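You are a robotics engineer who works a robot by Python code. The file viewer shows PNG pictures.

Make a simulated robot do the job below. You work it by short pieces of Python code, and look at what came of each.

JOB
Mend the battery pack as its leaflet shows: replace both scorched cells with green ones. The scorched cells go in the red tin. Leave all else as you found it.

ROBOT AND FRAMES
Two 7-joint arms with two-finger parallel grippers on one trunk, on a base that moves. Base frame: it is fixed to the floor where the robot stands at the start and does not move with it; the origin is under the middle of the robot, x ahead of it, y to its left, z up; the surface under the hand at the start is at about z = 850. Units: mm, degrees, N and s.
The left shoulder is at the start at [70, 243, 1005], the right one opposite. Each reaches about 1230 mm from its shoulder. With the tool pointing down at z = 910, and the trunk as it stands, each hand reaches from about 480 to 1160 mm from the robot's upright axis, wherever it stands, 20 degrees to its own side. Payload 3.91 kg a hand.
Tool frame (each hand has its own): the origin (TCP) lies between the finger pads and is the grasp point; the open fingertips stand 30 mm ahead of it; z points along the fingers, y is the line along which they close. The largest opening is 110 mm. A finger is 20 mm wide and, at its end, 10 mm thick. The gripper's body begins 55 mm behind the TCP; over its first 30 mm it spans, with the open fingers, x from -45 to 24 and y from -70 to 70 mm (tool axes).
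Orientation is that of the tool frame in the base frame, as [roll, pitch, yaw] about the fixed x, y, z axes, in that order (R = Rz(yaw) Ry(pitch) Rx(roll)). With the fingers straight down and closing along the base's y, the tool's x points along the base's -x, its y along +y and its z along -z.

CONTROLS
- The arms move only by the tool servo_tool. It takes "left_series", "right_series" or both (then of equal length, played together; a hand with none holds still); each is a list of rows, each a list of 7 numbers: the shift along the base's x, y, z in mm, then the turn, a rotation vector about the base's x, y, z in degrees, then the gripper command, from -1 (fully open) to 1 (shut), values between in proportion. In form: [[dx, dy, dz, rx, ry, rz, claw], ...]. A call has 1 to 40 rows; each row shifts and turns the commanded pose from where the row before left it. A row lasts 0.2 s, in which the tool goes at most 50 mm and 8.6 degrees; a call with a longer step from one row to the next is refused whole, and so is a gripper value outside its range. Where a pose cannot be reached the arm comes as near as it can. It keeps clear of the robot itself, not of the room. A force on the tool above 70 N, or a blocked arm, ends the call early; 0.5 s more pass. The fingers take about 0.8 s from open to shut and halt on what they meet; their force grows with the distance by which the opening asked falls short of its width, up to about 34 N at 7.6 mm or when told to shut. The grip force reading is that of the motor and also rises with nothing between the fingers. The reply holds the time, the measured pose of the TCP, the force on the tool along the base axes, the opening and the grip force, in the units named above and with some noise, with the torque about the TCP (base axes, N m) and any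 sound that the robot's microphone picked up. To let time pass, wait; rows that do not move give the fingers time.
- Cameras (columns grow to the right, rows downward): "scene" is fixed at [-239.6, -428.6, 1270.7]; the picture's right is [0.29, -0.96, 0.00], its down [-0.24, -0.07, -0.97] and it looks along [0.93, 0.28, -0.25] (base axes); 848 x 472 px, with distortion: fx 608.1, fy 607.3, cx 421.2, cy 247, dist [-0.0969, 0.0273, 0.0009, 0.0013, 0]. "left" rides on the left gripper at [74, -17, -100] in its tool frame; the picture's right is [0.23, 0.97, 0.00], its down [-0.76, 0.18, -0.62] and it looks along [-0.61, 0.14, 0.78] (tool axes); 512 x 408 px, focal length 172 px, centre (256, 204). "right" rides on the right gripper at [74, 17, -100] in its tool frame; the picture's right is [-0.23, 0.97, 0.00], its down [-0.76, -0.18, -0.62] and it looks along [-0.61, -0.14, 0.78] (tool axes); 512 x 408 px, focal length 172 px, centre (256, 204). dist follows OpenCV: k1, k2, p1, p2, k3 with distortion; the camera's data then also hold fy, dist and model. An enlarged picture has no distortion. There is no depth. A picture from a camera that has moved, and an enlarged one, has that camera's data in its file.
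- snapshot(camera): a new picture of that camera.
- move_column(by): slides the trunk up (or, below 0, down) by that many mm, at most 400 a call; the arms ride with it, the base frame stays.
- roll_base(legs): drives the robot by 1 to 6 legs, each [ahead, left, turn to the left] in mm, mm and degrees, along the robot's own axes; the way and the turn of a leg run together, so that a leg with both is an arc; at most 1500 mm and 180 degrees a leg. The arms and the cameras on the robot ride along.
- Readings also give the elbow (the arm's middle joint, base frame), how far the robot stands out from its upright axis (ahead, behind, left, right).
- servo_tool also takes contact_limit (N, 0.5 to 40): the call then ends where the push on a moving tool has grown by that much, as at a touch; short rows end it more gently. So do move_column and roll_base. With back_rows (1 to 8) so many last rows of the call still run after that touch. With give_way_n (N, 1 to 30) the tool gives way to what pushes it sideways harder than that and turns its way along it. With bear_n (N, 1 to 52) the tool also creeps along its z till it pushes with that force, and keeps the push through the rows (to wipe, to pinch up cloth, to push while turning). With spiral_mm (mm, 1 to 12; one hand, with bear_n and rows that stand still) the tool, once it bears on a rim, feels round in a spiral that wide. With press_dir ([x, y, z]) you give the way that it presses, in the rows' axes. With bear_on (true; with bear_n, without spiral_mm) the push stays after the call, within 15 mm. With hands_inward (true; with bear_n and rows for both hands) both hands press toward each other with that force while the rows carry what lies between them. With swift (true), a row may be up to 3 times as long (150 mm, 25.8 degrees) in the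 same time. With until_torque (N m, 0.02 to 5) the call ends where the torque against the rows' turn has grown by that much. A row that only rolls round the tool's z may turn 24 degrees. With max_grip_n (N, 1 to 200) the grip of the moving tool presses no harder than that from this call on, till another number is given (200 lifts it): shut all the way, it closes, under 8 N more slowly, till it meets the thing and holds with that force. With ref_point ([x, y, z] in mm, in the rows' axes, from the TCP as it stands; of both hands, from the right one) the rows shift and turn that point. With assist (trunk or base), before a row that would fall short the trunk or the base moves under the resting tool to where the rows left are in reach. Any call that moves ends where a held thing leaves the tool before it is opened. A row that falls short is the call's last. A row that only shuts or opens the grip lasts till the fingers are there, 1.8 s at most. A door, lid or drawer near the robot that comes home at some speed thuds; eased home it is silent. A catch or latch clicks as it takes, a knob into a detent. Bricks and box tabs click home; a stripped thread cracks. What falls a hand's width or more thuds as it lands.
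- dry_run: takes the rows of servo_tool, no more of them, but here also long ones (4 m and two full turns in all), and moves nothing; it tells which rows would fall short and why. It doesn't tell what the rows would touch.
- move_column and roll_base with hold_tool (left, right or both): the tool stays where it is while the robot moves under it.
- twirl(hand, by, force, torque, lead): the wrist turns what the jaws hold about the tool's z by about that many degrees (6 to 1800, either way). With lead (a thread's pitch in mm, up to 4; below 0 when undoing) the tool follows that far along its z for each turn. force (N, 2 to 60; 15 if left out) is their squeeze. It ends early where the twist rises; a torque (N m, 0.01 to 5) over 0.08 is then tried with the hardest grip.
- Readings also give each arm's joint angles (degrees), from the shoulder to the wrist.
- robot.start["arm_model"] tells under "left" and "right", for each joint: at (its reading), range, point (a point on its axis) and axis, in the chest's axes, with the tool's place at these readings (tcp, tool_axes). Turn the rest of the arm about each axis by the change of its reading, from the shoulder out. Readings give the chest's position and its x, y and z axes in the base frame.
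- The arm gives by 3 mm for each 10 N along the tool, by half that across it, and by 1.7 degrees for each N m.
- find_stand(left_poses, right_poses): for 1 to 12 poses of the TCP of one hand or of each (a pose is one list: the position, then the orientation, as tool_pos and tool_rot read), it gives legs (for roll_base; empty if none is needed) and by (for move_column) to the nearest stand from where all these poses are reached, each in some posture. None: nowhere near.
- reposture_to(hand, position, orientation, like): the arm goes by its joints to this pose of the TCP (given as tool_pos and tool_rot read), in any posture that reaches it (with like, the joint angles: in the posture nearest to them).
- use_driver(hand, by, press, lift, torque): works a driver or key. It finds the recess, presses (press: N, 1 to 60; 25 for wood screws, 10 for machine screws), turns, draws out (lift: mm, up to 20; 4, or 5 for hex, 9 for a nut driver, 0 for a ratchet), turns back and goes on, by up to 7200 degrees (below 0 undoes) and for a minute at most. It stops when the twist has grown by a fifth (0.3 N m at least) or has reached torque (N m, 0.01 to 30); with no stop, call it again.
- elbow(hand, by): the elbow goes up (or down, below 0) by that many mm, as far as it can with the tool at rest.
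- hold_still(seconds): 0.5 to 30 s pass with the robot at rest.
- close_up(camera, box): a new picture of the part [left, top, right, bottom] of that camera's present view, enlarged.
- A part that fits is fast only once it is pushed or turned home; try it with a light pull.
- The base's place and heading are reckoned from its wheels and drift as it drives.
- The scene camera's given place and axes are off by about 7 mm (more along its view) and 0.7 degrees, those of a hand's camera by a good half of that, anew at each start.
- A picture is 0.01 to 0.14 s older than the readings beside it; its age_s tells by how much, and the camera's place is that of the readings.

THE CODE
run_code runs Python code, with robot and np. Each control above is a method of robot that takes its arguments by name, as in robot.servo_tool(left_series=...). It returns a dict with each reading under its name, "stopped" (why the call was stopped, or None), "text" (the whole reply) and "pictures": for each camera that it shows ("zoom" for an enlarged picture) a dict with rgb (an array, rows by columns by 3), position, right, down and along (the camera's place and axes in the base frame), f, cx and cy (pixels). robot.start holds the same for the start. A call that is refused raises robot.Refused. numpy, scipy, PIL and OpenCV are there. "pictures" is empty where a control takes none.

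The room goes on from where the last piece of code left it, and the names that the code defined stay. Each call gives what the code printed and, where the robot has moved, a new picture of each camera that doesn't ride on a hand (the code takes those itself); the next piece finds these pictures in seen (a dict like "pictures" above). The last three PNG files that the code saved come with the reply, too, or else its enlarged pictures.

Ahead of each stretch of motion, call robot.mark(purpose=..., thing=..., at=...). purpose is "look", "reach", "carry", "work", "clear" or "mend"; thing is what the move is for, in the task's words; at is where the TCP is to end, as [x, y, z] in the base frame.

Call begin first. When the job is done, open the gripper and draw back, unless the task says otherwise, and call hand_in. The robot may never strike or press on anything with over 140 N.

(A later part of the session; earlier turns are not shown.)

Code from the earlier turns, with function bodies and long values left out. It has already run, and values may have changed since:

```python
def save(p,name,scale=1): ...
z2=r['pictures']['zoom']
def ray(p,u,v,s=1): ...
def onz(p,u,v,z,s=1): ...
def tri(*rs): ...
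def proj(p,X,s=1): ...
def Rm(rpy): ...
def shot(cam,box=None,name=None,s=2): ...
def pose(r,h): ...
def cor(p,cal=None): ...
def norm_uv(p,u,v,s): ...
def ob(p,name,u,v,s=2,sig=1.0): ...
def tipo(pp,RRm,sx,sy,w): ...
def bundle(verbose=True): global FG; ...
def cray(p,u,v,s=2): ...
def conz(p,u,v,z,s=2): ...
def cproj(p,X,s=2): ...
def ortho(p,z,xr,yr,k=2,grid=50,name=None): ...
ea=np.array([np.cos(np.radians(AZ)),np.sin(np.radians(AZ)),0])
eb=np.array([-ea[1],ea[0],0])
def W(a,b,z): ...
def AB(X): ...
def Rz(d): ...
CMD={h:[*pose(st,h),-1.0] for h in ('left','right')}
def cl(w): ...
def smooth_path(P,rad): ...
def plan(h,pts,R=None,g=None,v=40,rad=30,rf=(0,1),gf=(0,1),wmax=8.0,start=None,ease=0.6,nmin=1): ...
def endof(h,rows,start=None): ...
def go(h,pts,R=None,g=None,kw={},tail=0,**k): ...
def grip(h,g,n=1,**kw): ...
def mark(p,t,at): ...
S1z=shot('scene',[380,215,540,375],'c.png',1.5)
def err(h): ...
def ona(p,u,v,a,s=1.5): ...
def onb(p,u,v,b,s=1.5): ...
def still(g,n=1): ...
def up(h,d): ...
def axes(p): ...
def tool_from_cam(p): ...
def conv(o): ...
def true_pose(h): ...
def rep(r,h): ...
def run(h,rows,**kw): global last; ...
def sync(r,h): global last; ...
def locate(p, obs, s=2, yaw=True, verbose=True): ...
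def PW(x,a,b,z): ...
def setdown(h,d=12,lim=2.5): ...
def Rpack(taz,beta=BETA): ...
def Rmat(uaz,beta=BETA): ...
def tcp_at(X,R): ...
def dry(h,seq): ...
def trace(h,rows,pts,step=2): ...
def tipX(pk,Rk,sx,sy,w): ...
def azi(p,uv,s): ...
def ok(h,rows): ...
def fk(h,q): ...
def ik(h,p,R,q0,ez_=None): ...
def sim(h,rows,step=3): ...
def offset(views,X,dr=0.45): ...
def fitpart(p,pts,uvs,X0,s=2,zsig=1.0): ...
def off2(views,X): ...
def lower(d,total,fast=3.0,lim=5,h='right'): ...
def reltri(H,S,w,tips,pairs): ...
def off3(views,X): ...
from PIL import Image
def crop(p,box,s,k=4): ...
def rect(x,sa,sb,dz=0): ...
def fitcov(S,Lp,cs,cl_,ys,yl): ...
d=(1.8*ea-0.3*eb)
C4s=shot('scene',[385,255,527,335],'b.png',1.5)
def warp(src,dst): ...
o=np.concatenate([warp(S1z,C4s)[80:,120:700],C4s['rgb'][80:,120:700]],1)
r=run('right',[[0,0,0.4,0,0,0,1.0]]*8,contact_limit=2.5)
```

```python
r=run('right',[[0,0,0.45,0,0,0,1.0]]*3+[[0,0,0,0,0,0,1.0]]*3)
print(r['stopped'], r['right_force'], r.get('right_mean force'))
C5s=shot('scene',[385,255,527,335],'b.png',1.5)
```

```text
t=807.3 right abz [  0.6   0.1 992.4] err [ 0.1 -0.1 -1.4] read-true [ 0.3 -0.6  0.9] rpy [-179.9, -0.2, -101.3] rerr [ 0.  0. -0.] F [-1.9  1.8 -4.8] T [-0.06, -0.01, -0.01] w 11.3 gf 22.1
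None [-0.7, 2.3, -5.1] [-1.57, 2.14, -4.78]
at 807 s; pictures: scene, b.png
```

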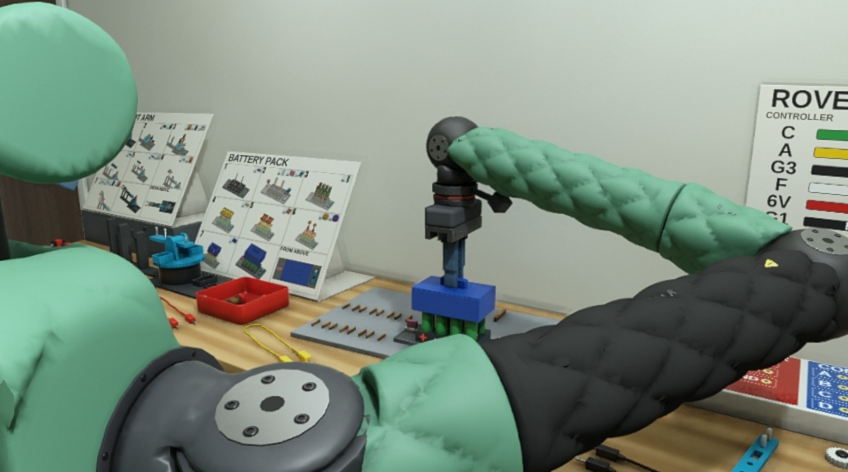

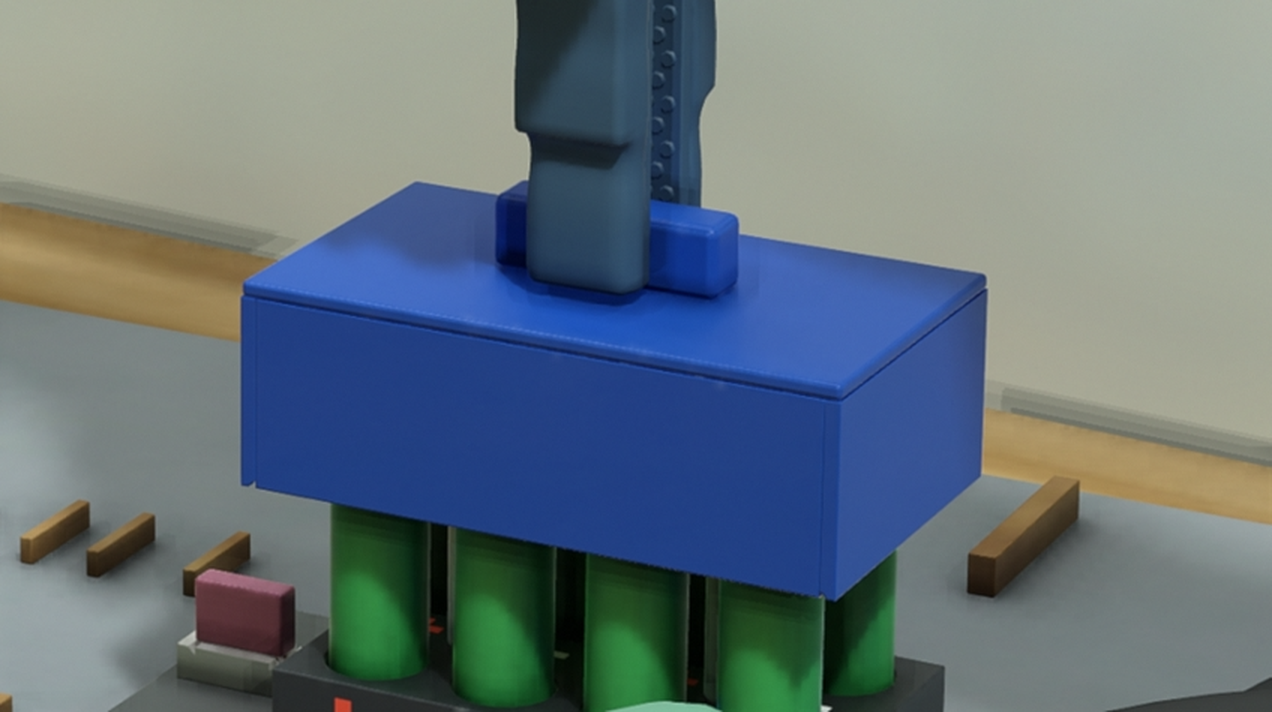

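```python
p0=CMD['right'][0]; Rr=CMD['right'][1]
tgt=W(-60,-50,1140)
rel=[[0,0,-0.8,0,0,0,float(cl(40))]]
st=(p0+[0,0,-0.8],Rr,cl(40))
rows=plan('right',[np.array([p0[0],p0[1],1075.]),tgt],Rr,g=-1,v=30,rad=35,gf=(0.3,0.9),start=st)
allr=rel+rows
gl=CMD['left'][2]
lrows=[[0,0,0,0,0,0,float(gl+(-1-gl)*np.clip(i/(len(rows)-2),0,1))] for i in range(1,len(rows)+1)]
print(gl,len(rows))
if ok('right',allr):
    mark('clear','blue cover',tgt)
    r=run('right',rel,max_grip_n=200)
    if r['right_width']>25:
        r=robot.servo_tool(right_series=rows,left_series=lrows); print(r['text'])
F1=shot('scene',[385,255,527,365],'a.png',1.5)
F2=shot('right',None,'b.png')
F3=shot('left',None,'c.png')
```

```text
0.4181818181818182 10
11 every row is in reach
t=809.0 right abz [  0.8  -0.6 993.5] err [ 0.2 -0.7  1.9] read-true [-1.  -1.8  0.3] rpy [-179.6, -0.1, -101.4] rerr [ 0.1 -0.3 -0. ] F [ 0.1 -0.6  0.2] T [-0.04, 0.01, 0.0] w 40.2 gf 0.1
time: 812.0
left_tool_pos: [519.2, 436.3, 1128.6]
left_tool_rot: [-179.0, 59.7, 146.9]
left_force: [-0.7, 0.2, 0.2]
left_ft_torque: [0.03, 0.0, 0.01]
left_width: 109.7
left_grasp_force: 0.0
left_joint angles: [31.0, 55.5, 26.7, 134.5, -88.0, 96.1, -167.4]
left_elbow: [245.8, 699.7, 773.3]
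right_tool_pos: [574.6, -261.0, 1141.8]
right_tool_rot: [-179.8, 0.2, -101.2]
right_force: [0.0, -0.3, -0.9]
right_ft_torque: [0.02, 0.01, 0.0]
right_width: 109.8
right_grasp_force: 0.0
right_joint angles: [117.9, 57.7, -83.0, 118.8, 118.4, -108.1, -12.2]
right_elbow: [349.7, -680.9, 1161.5]
left joints allow a turn about the tool's z of: [0.0, -340.0]
right joints allow a turn about the tool's z of: [190.0, -160.0]
trunk travel left (down, up): [-450.0, 490.0]
robot x, y, heading: [1.1, -2.8, -0.2]
stands out: [645.0, 270.0, 796.0, 763.0]
chest position: [7.0, 1.4, 1007.1]
chest axes: [[1.0, 0.0, -0.0066], [0.0, 1.0, -0.0009], [0.0066, 0.0009, 1.0]]
at 812 s; pictures: scene, a.png, b.png, c.png
```

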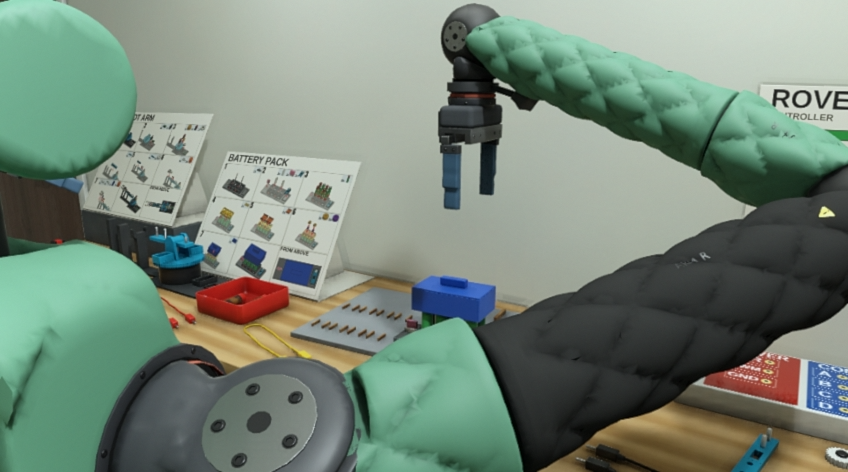

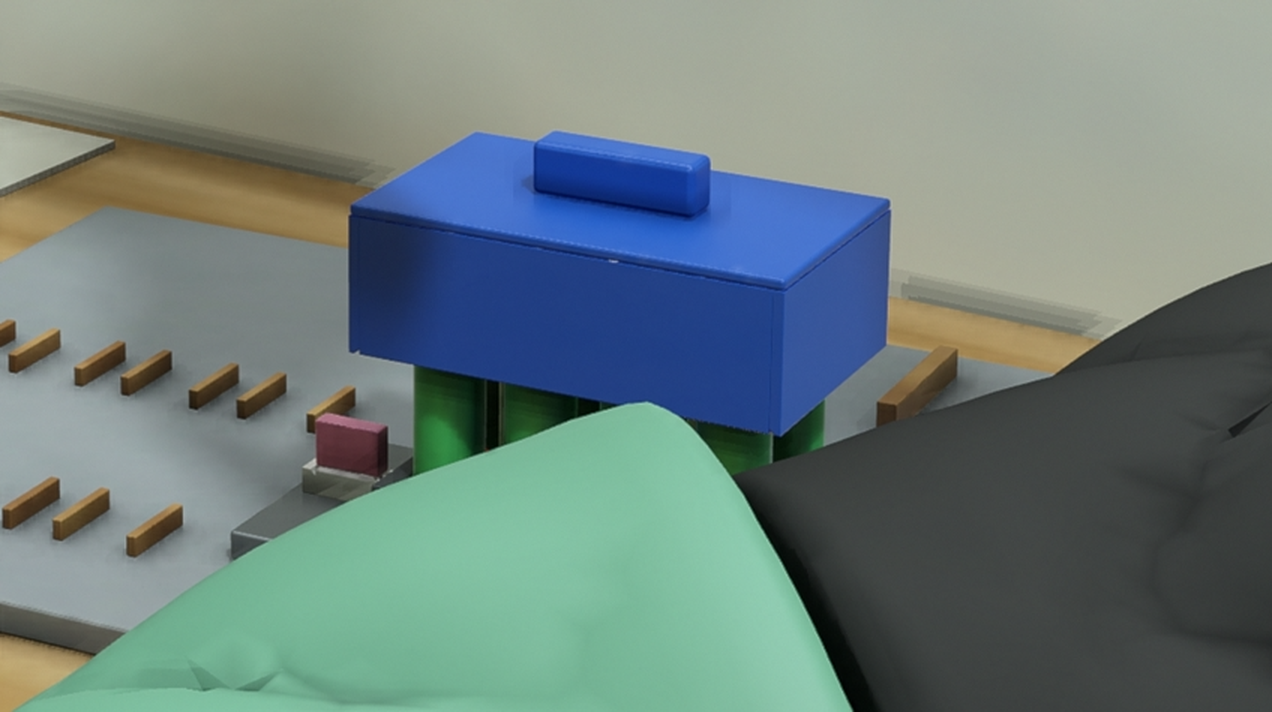

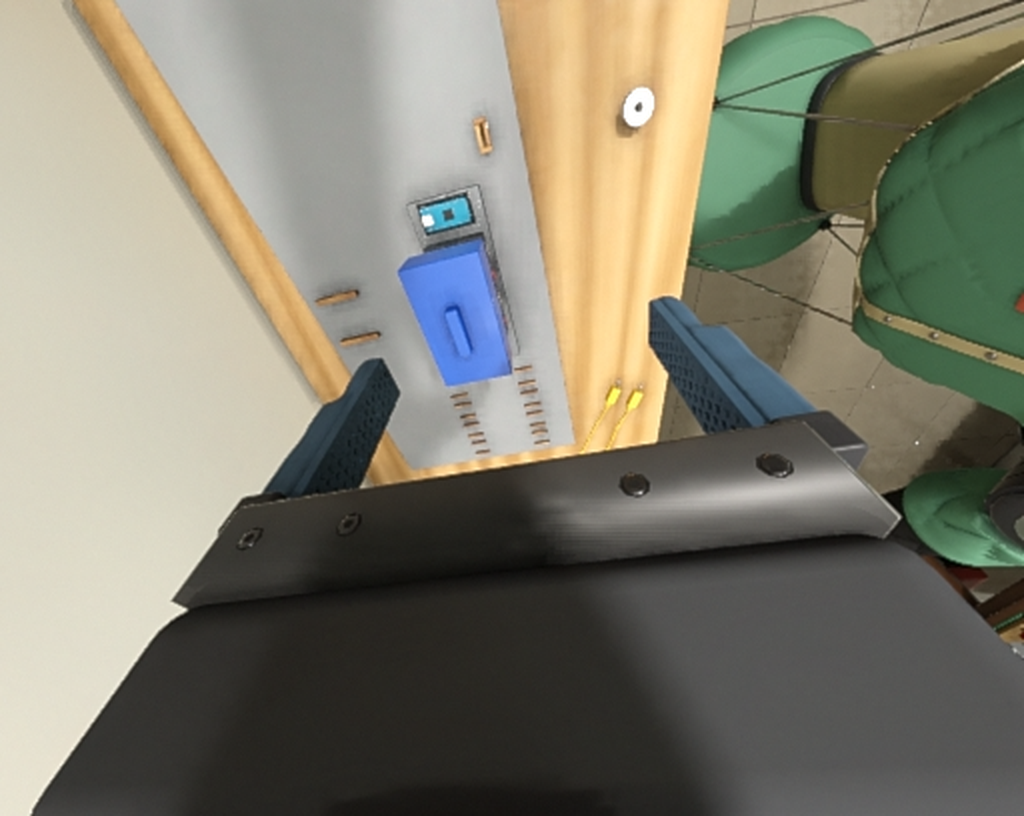

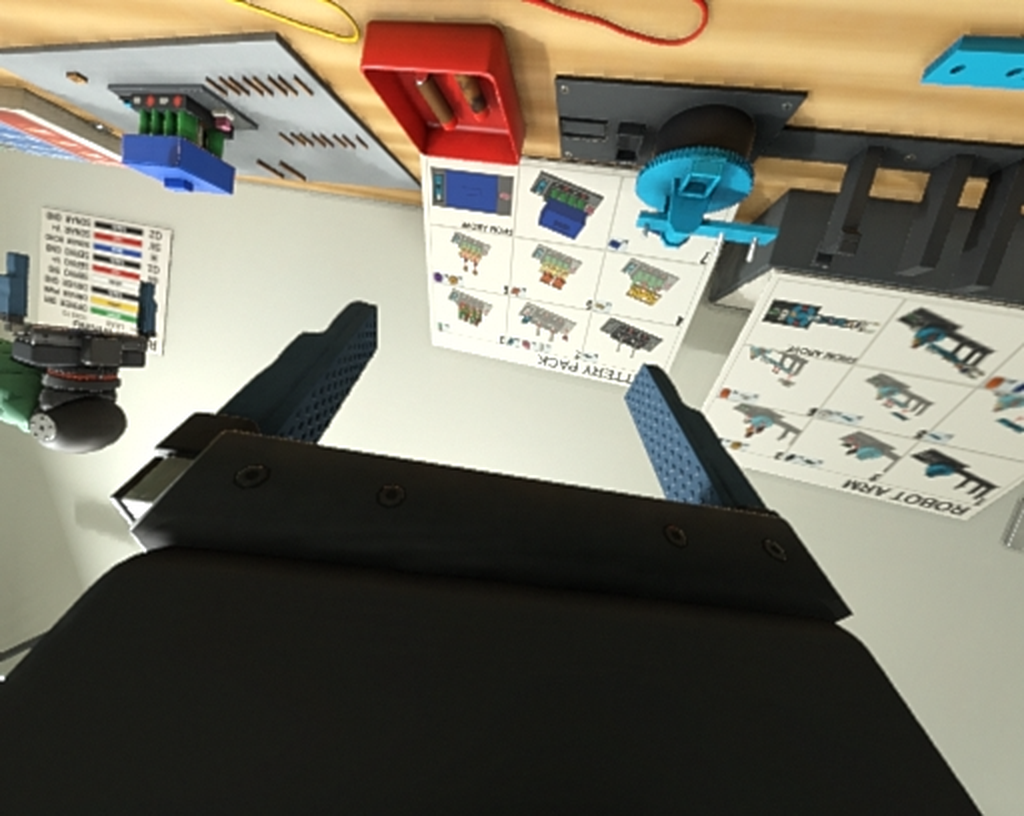

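```python
s0=robot.start['pictures']['scene']['rgb']; s1=shot('scene')['rgb']
o=np.concatenate([s0[200:472,60:848],s1[200:472,60:848]],0)
Image.fromarray(o).resize((o.shape[1]*2,o.shape[0]*2),Image.BICUBIC).save('a.png')
T=shot('left',[170,0,275,90],'b.png')
T2=shot('left',[40,25,140,105],'c.png')
```

```text
at 812 s; pictures: a.png, b.png, c.png
```

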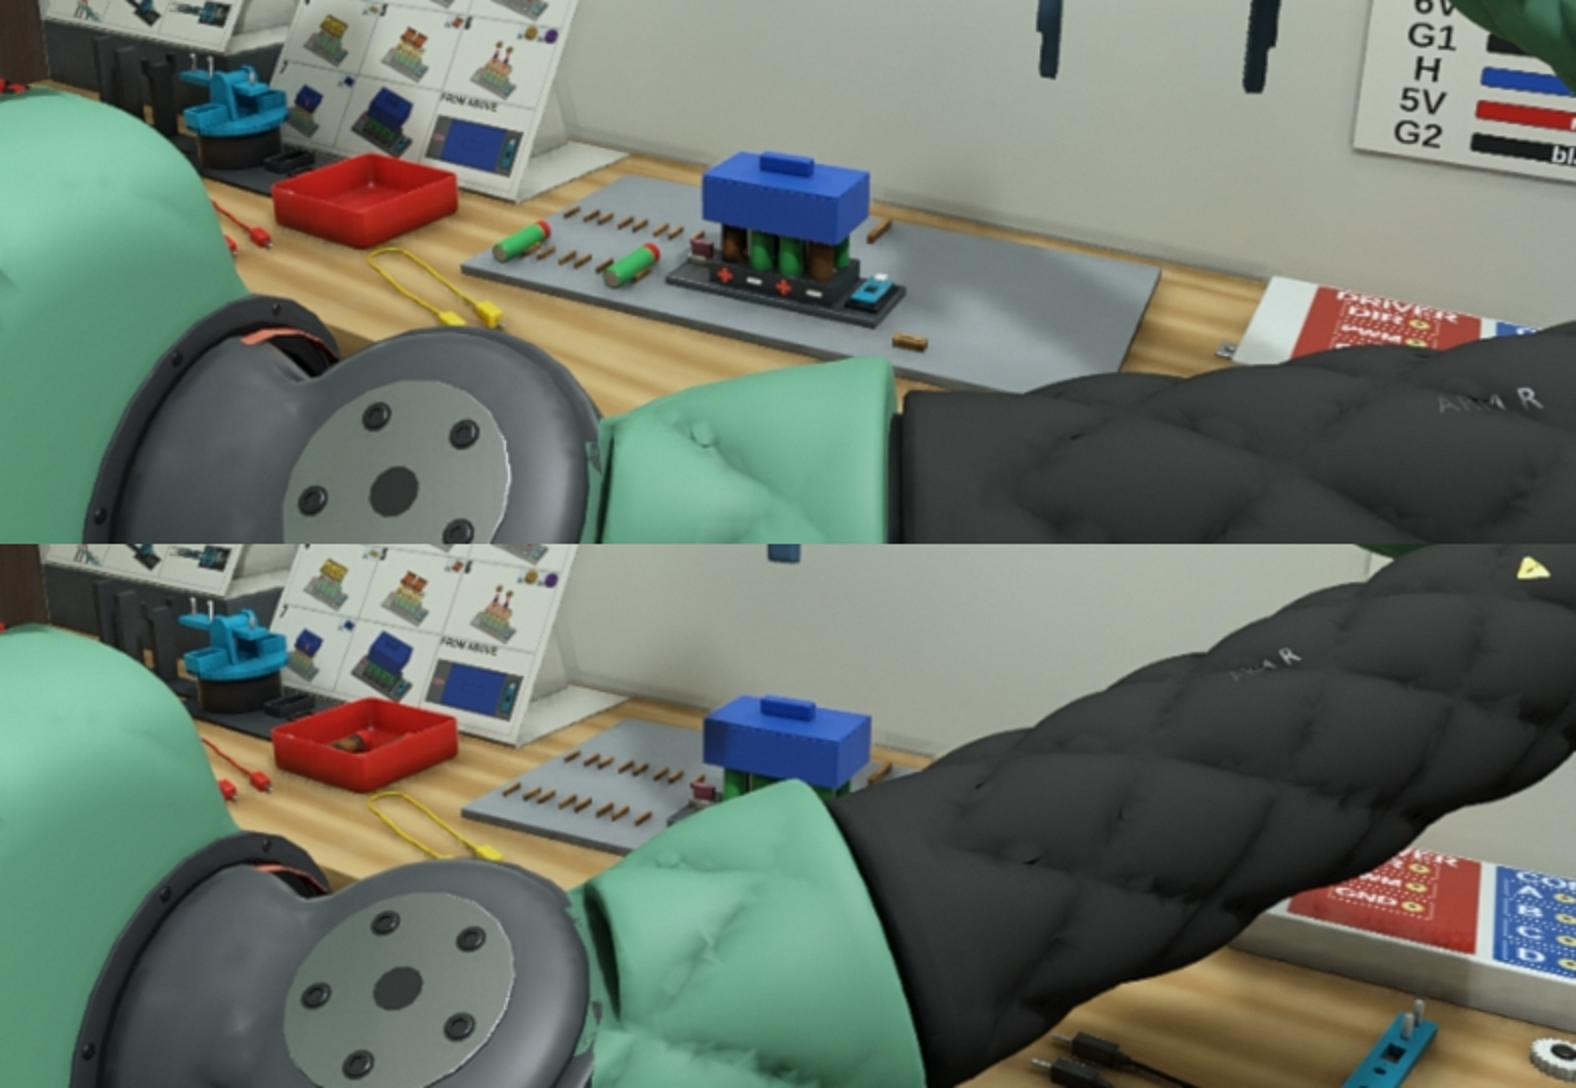

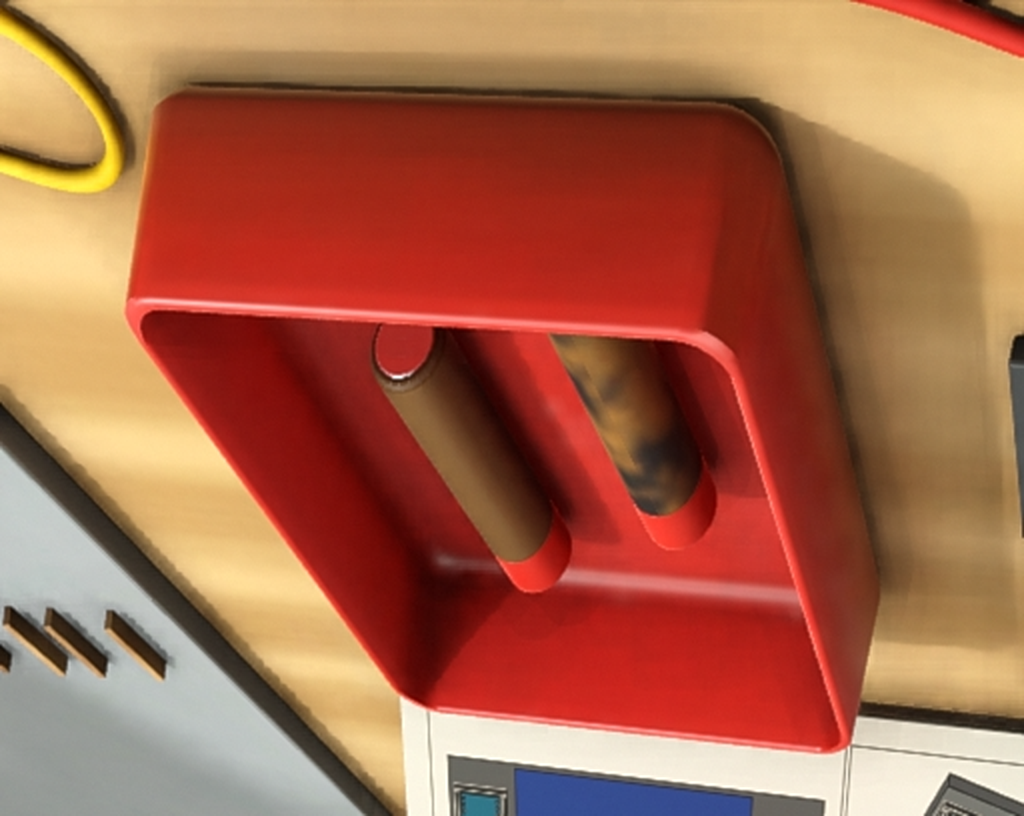

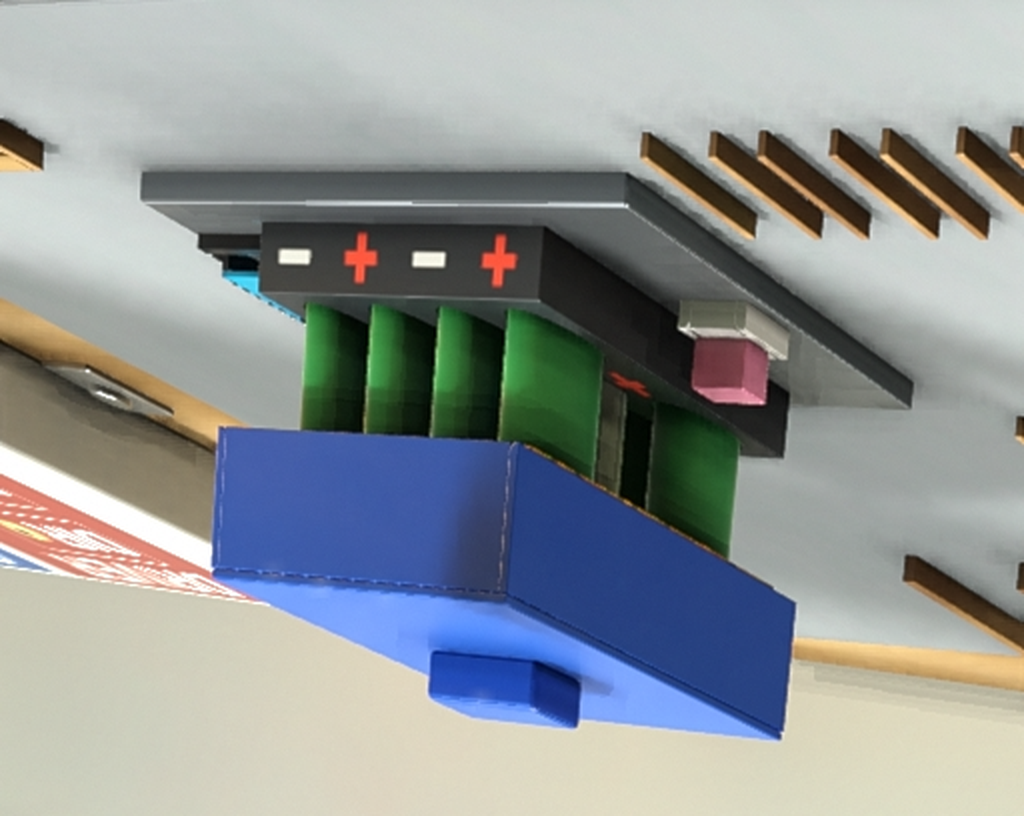

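Request:
hand_in()

```text
Handed in.
```

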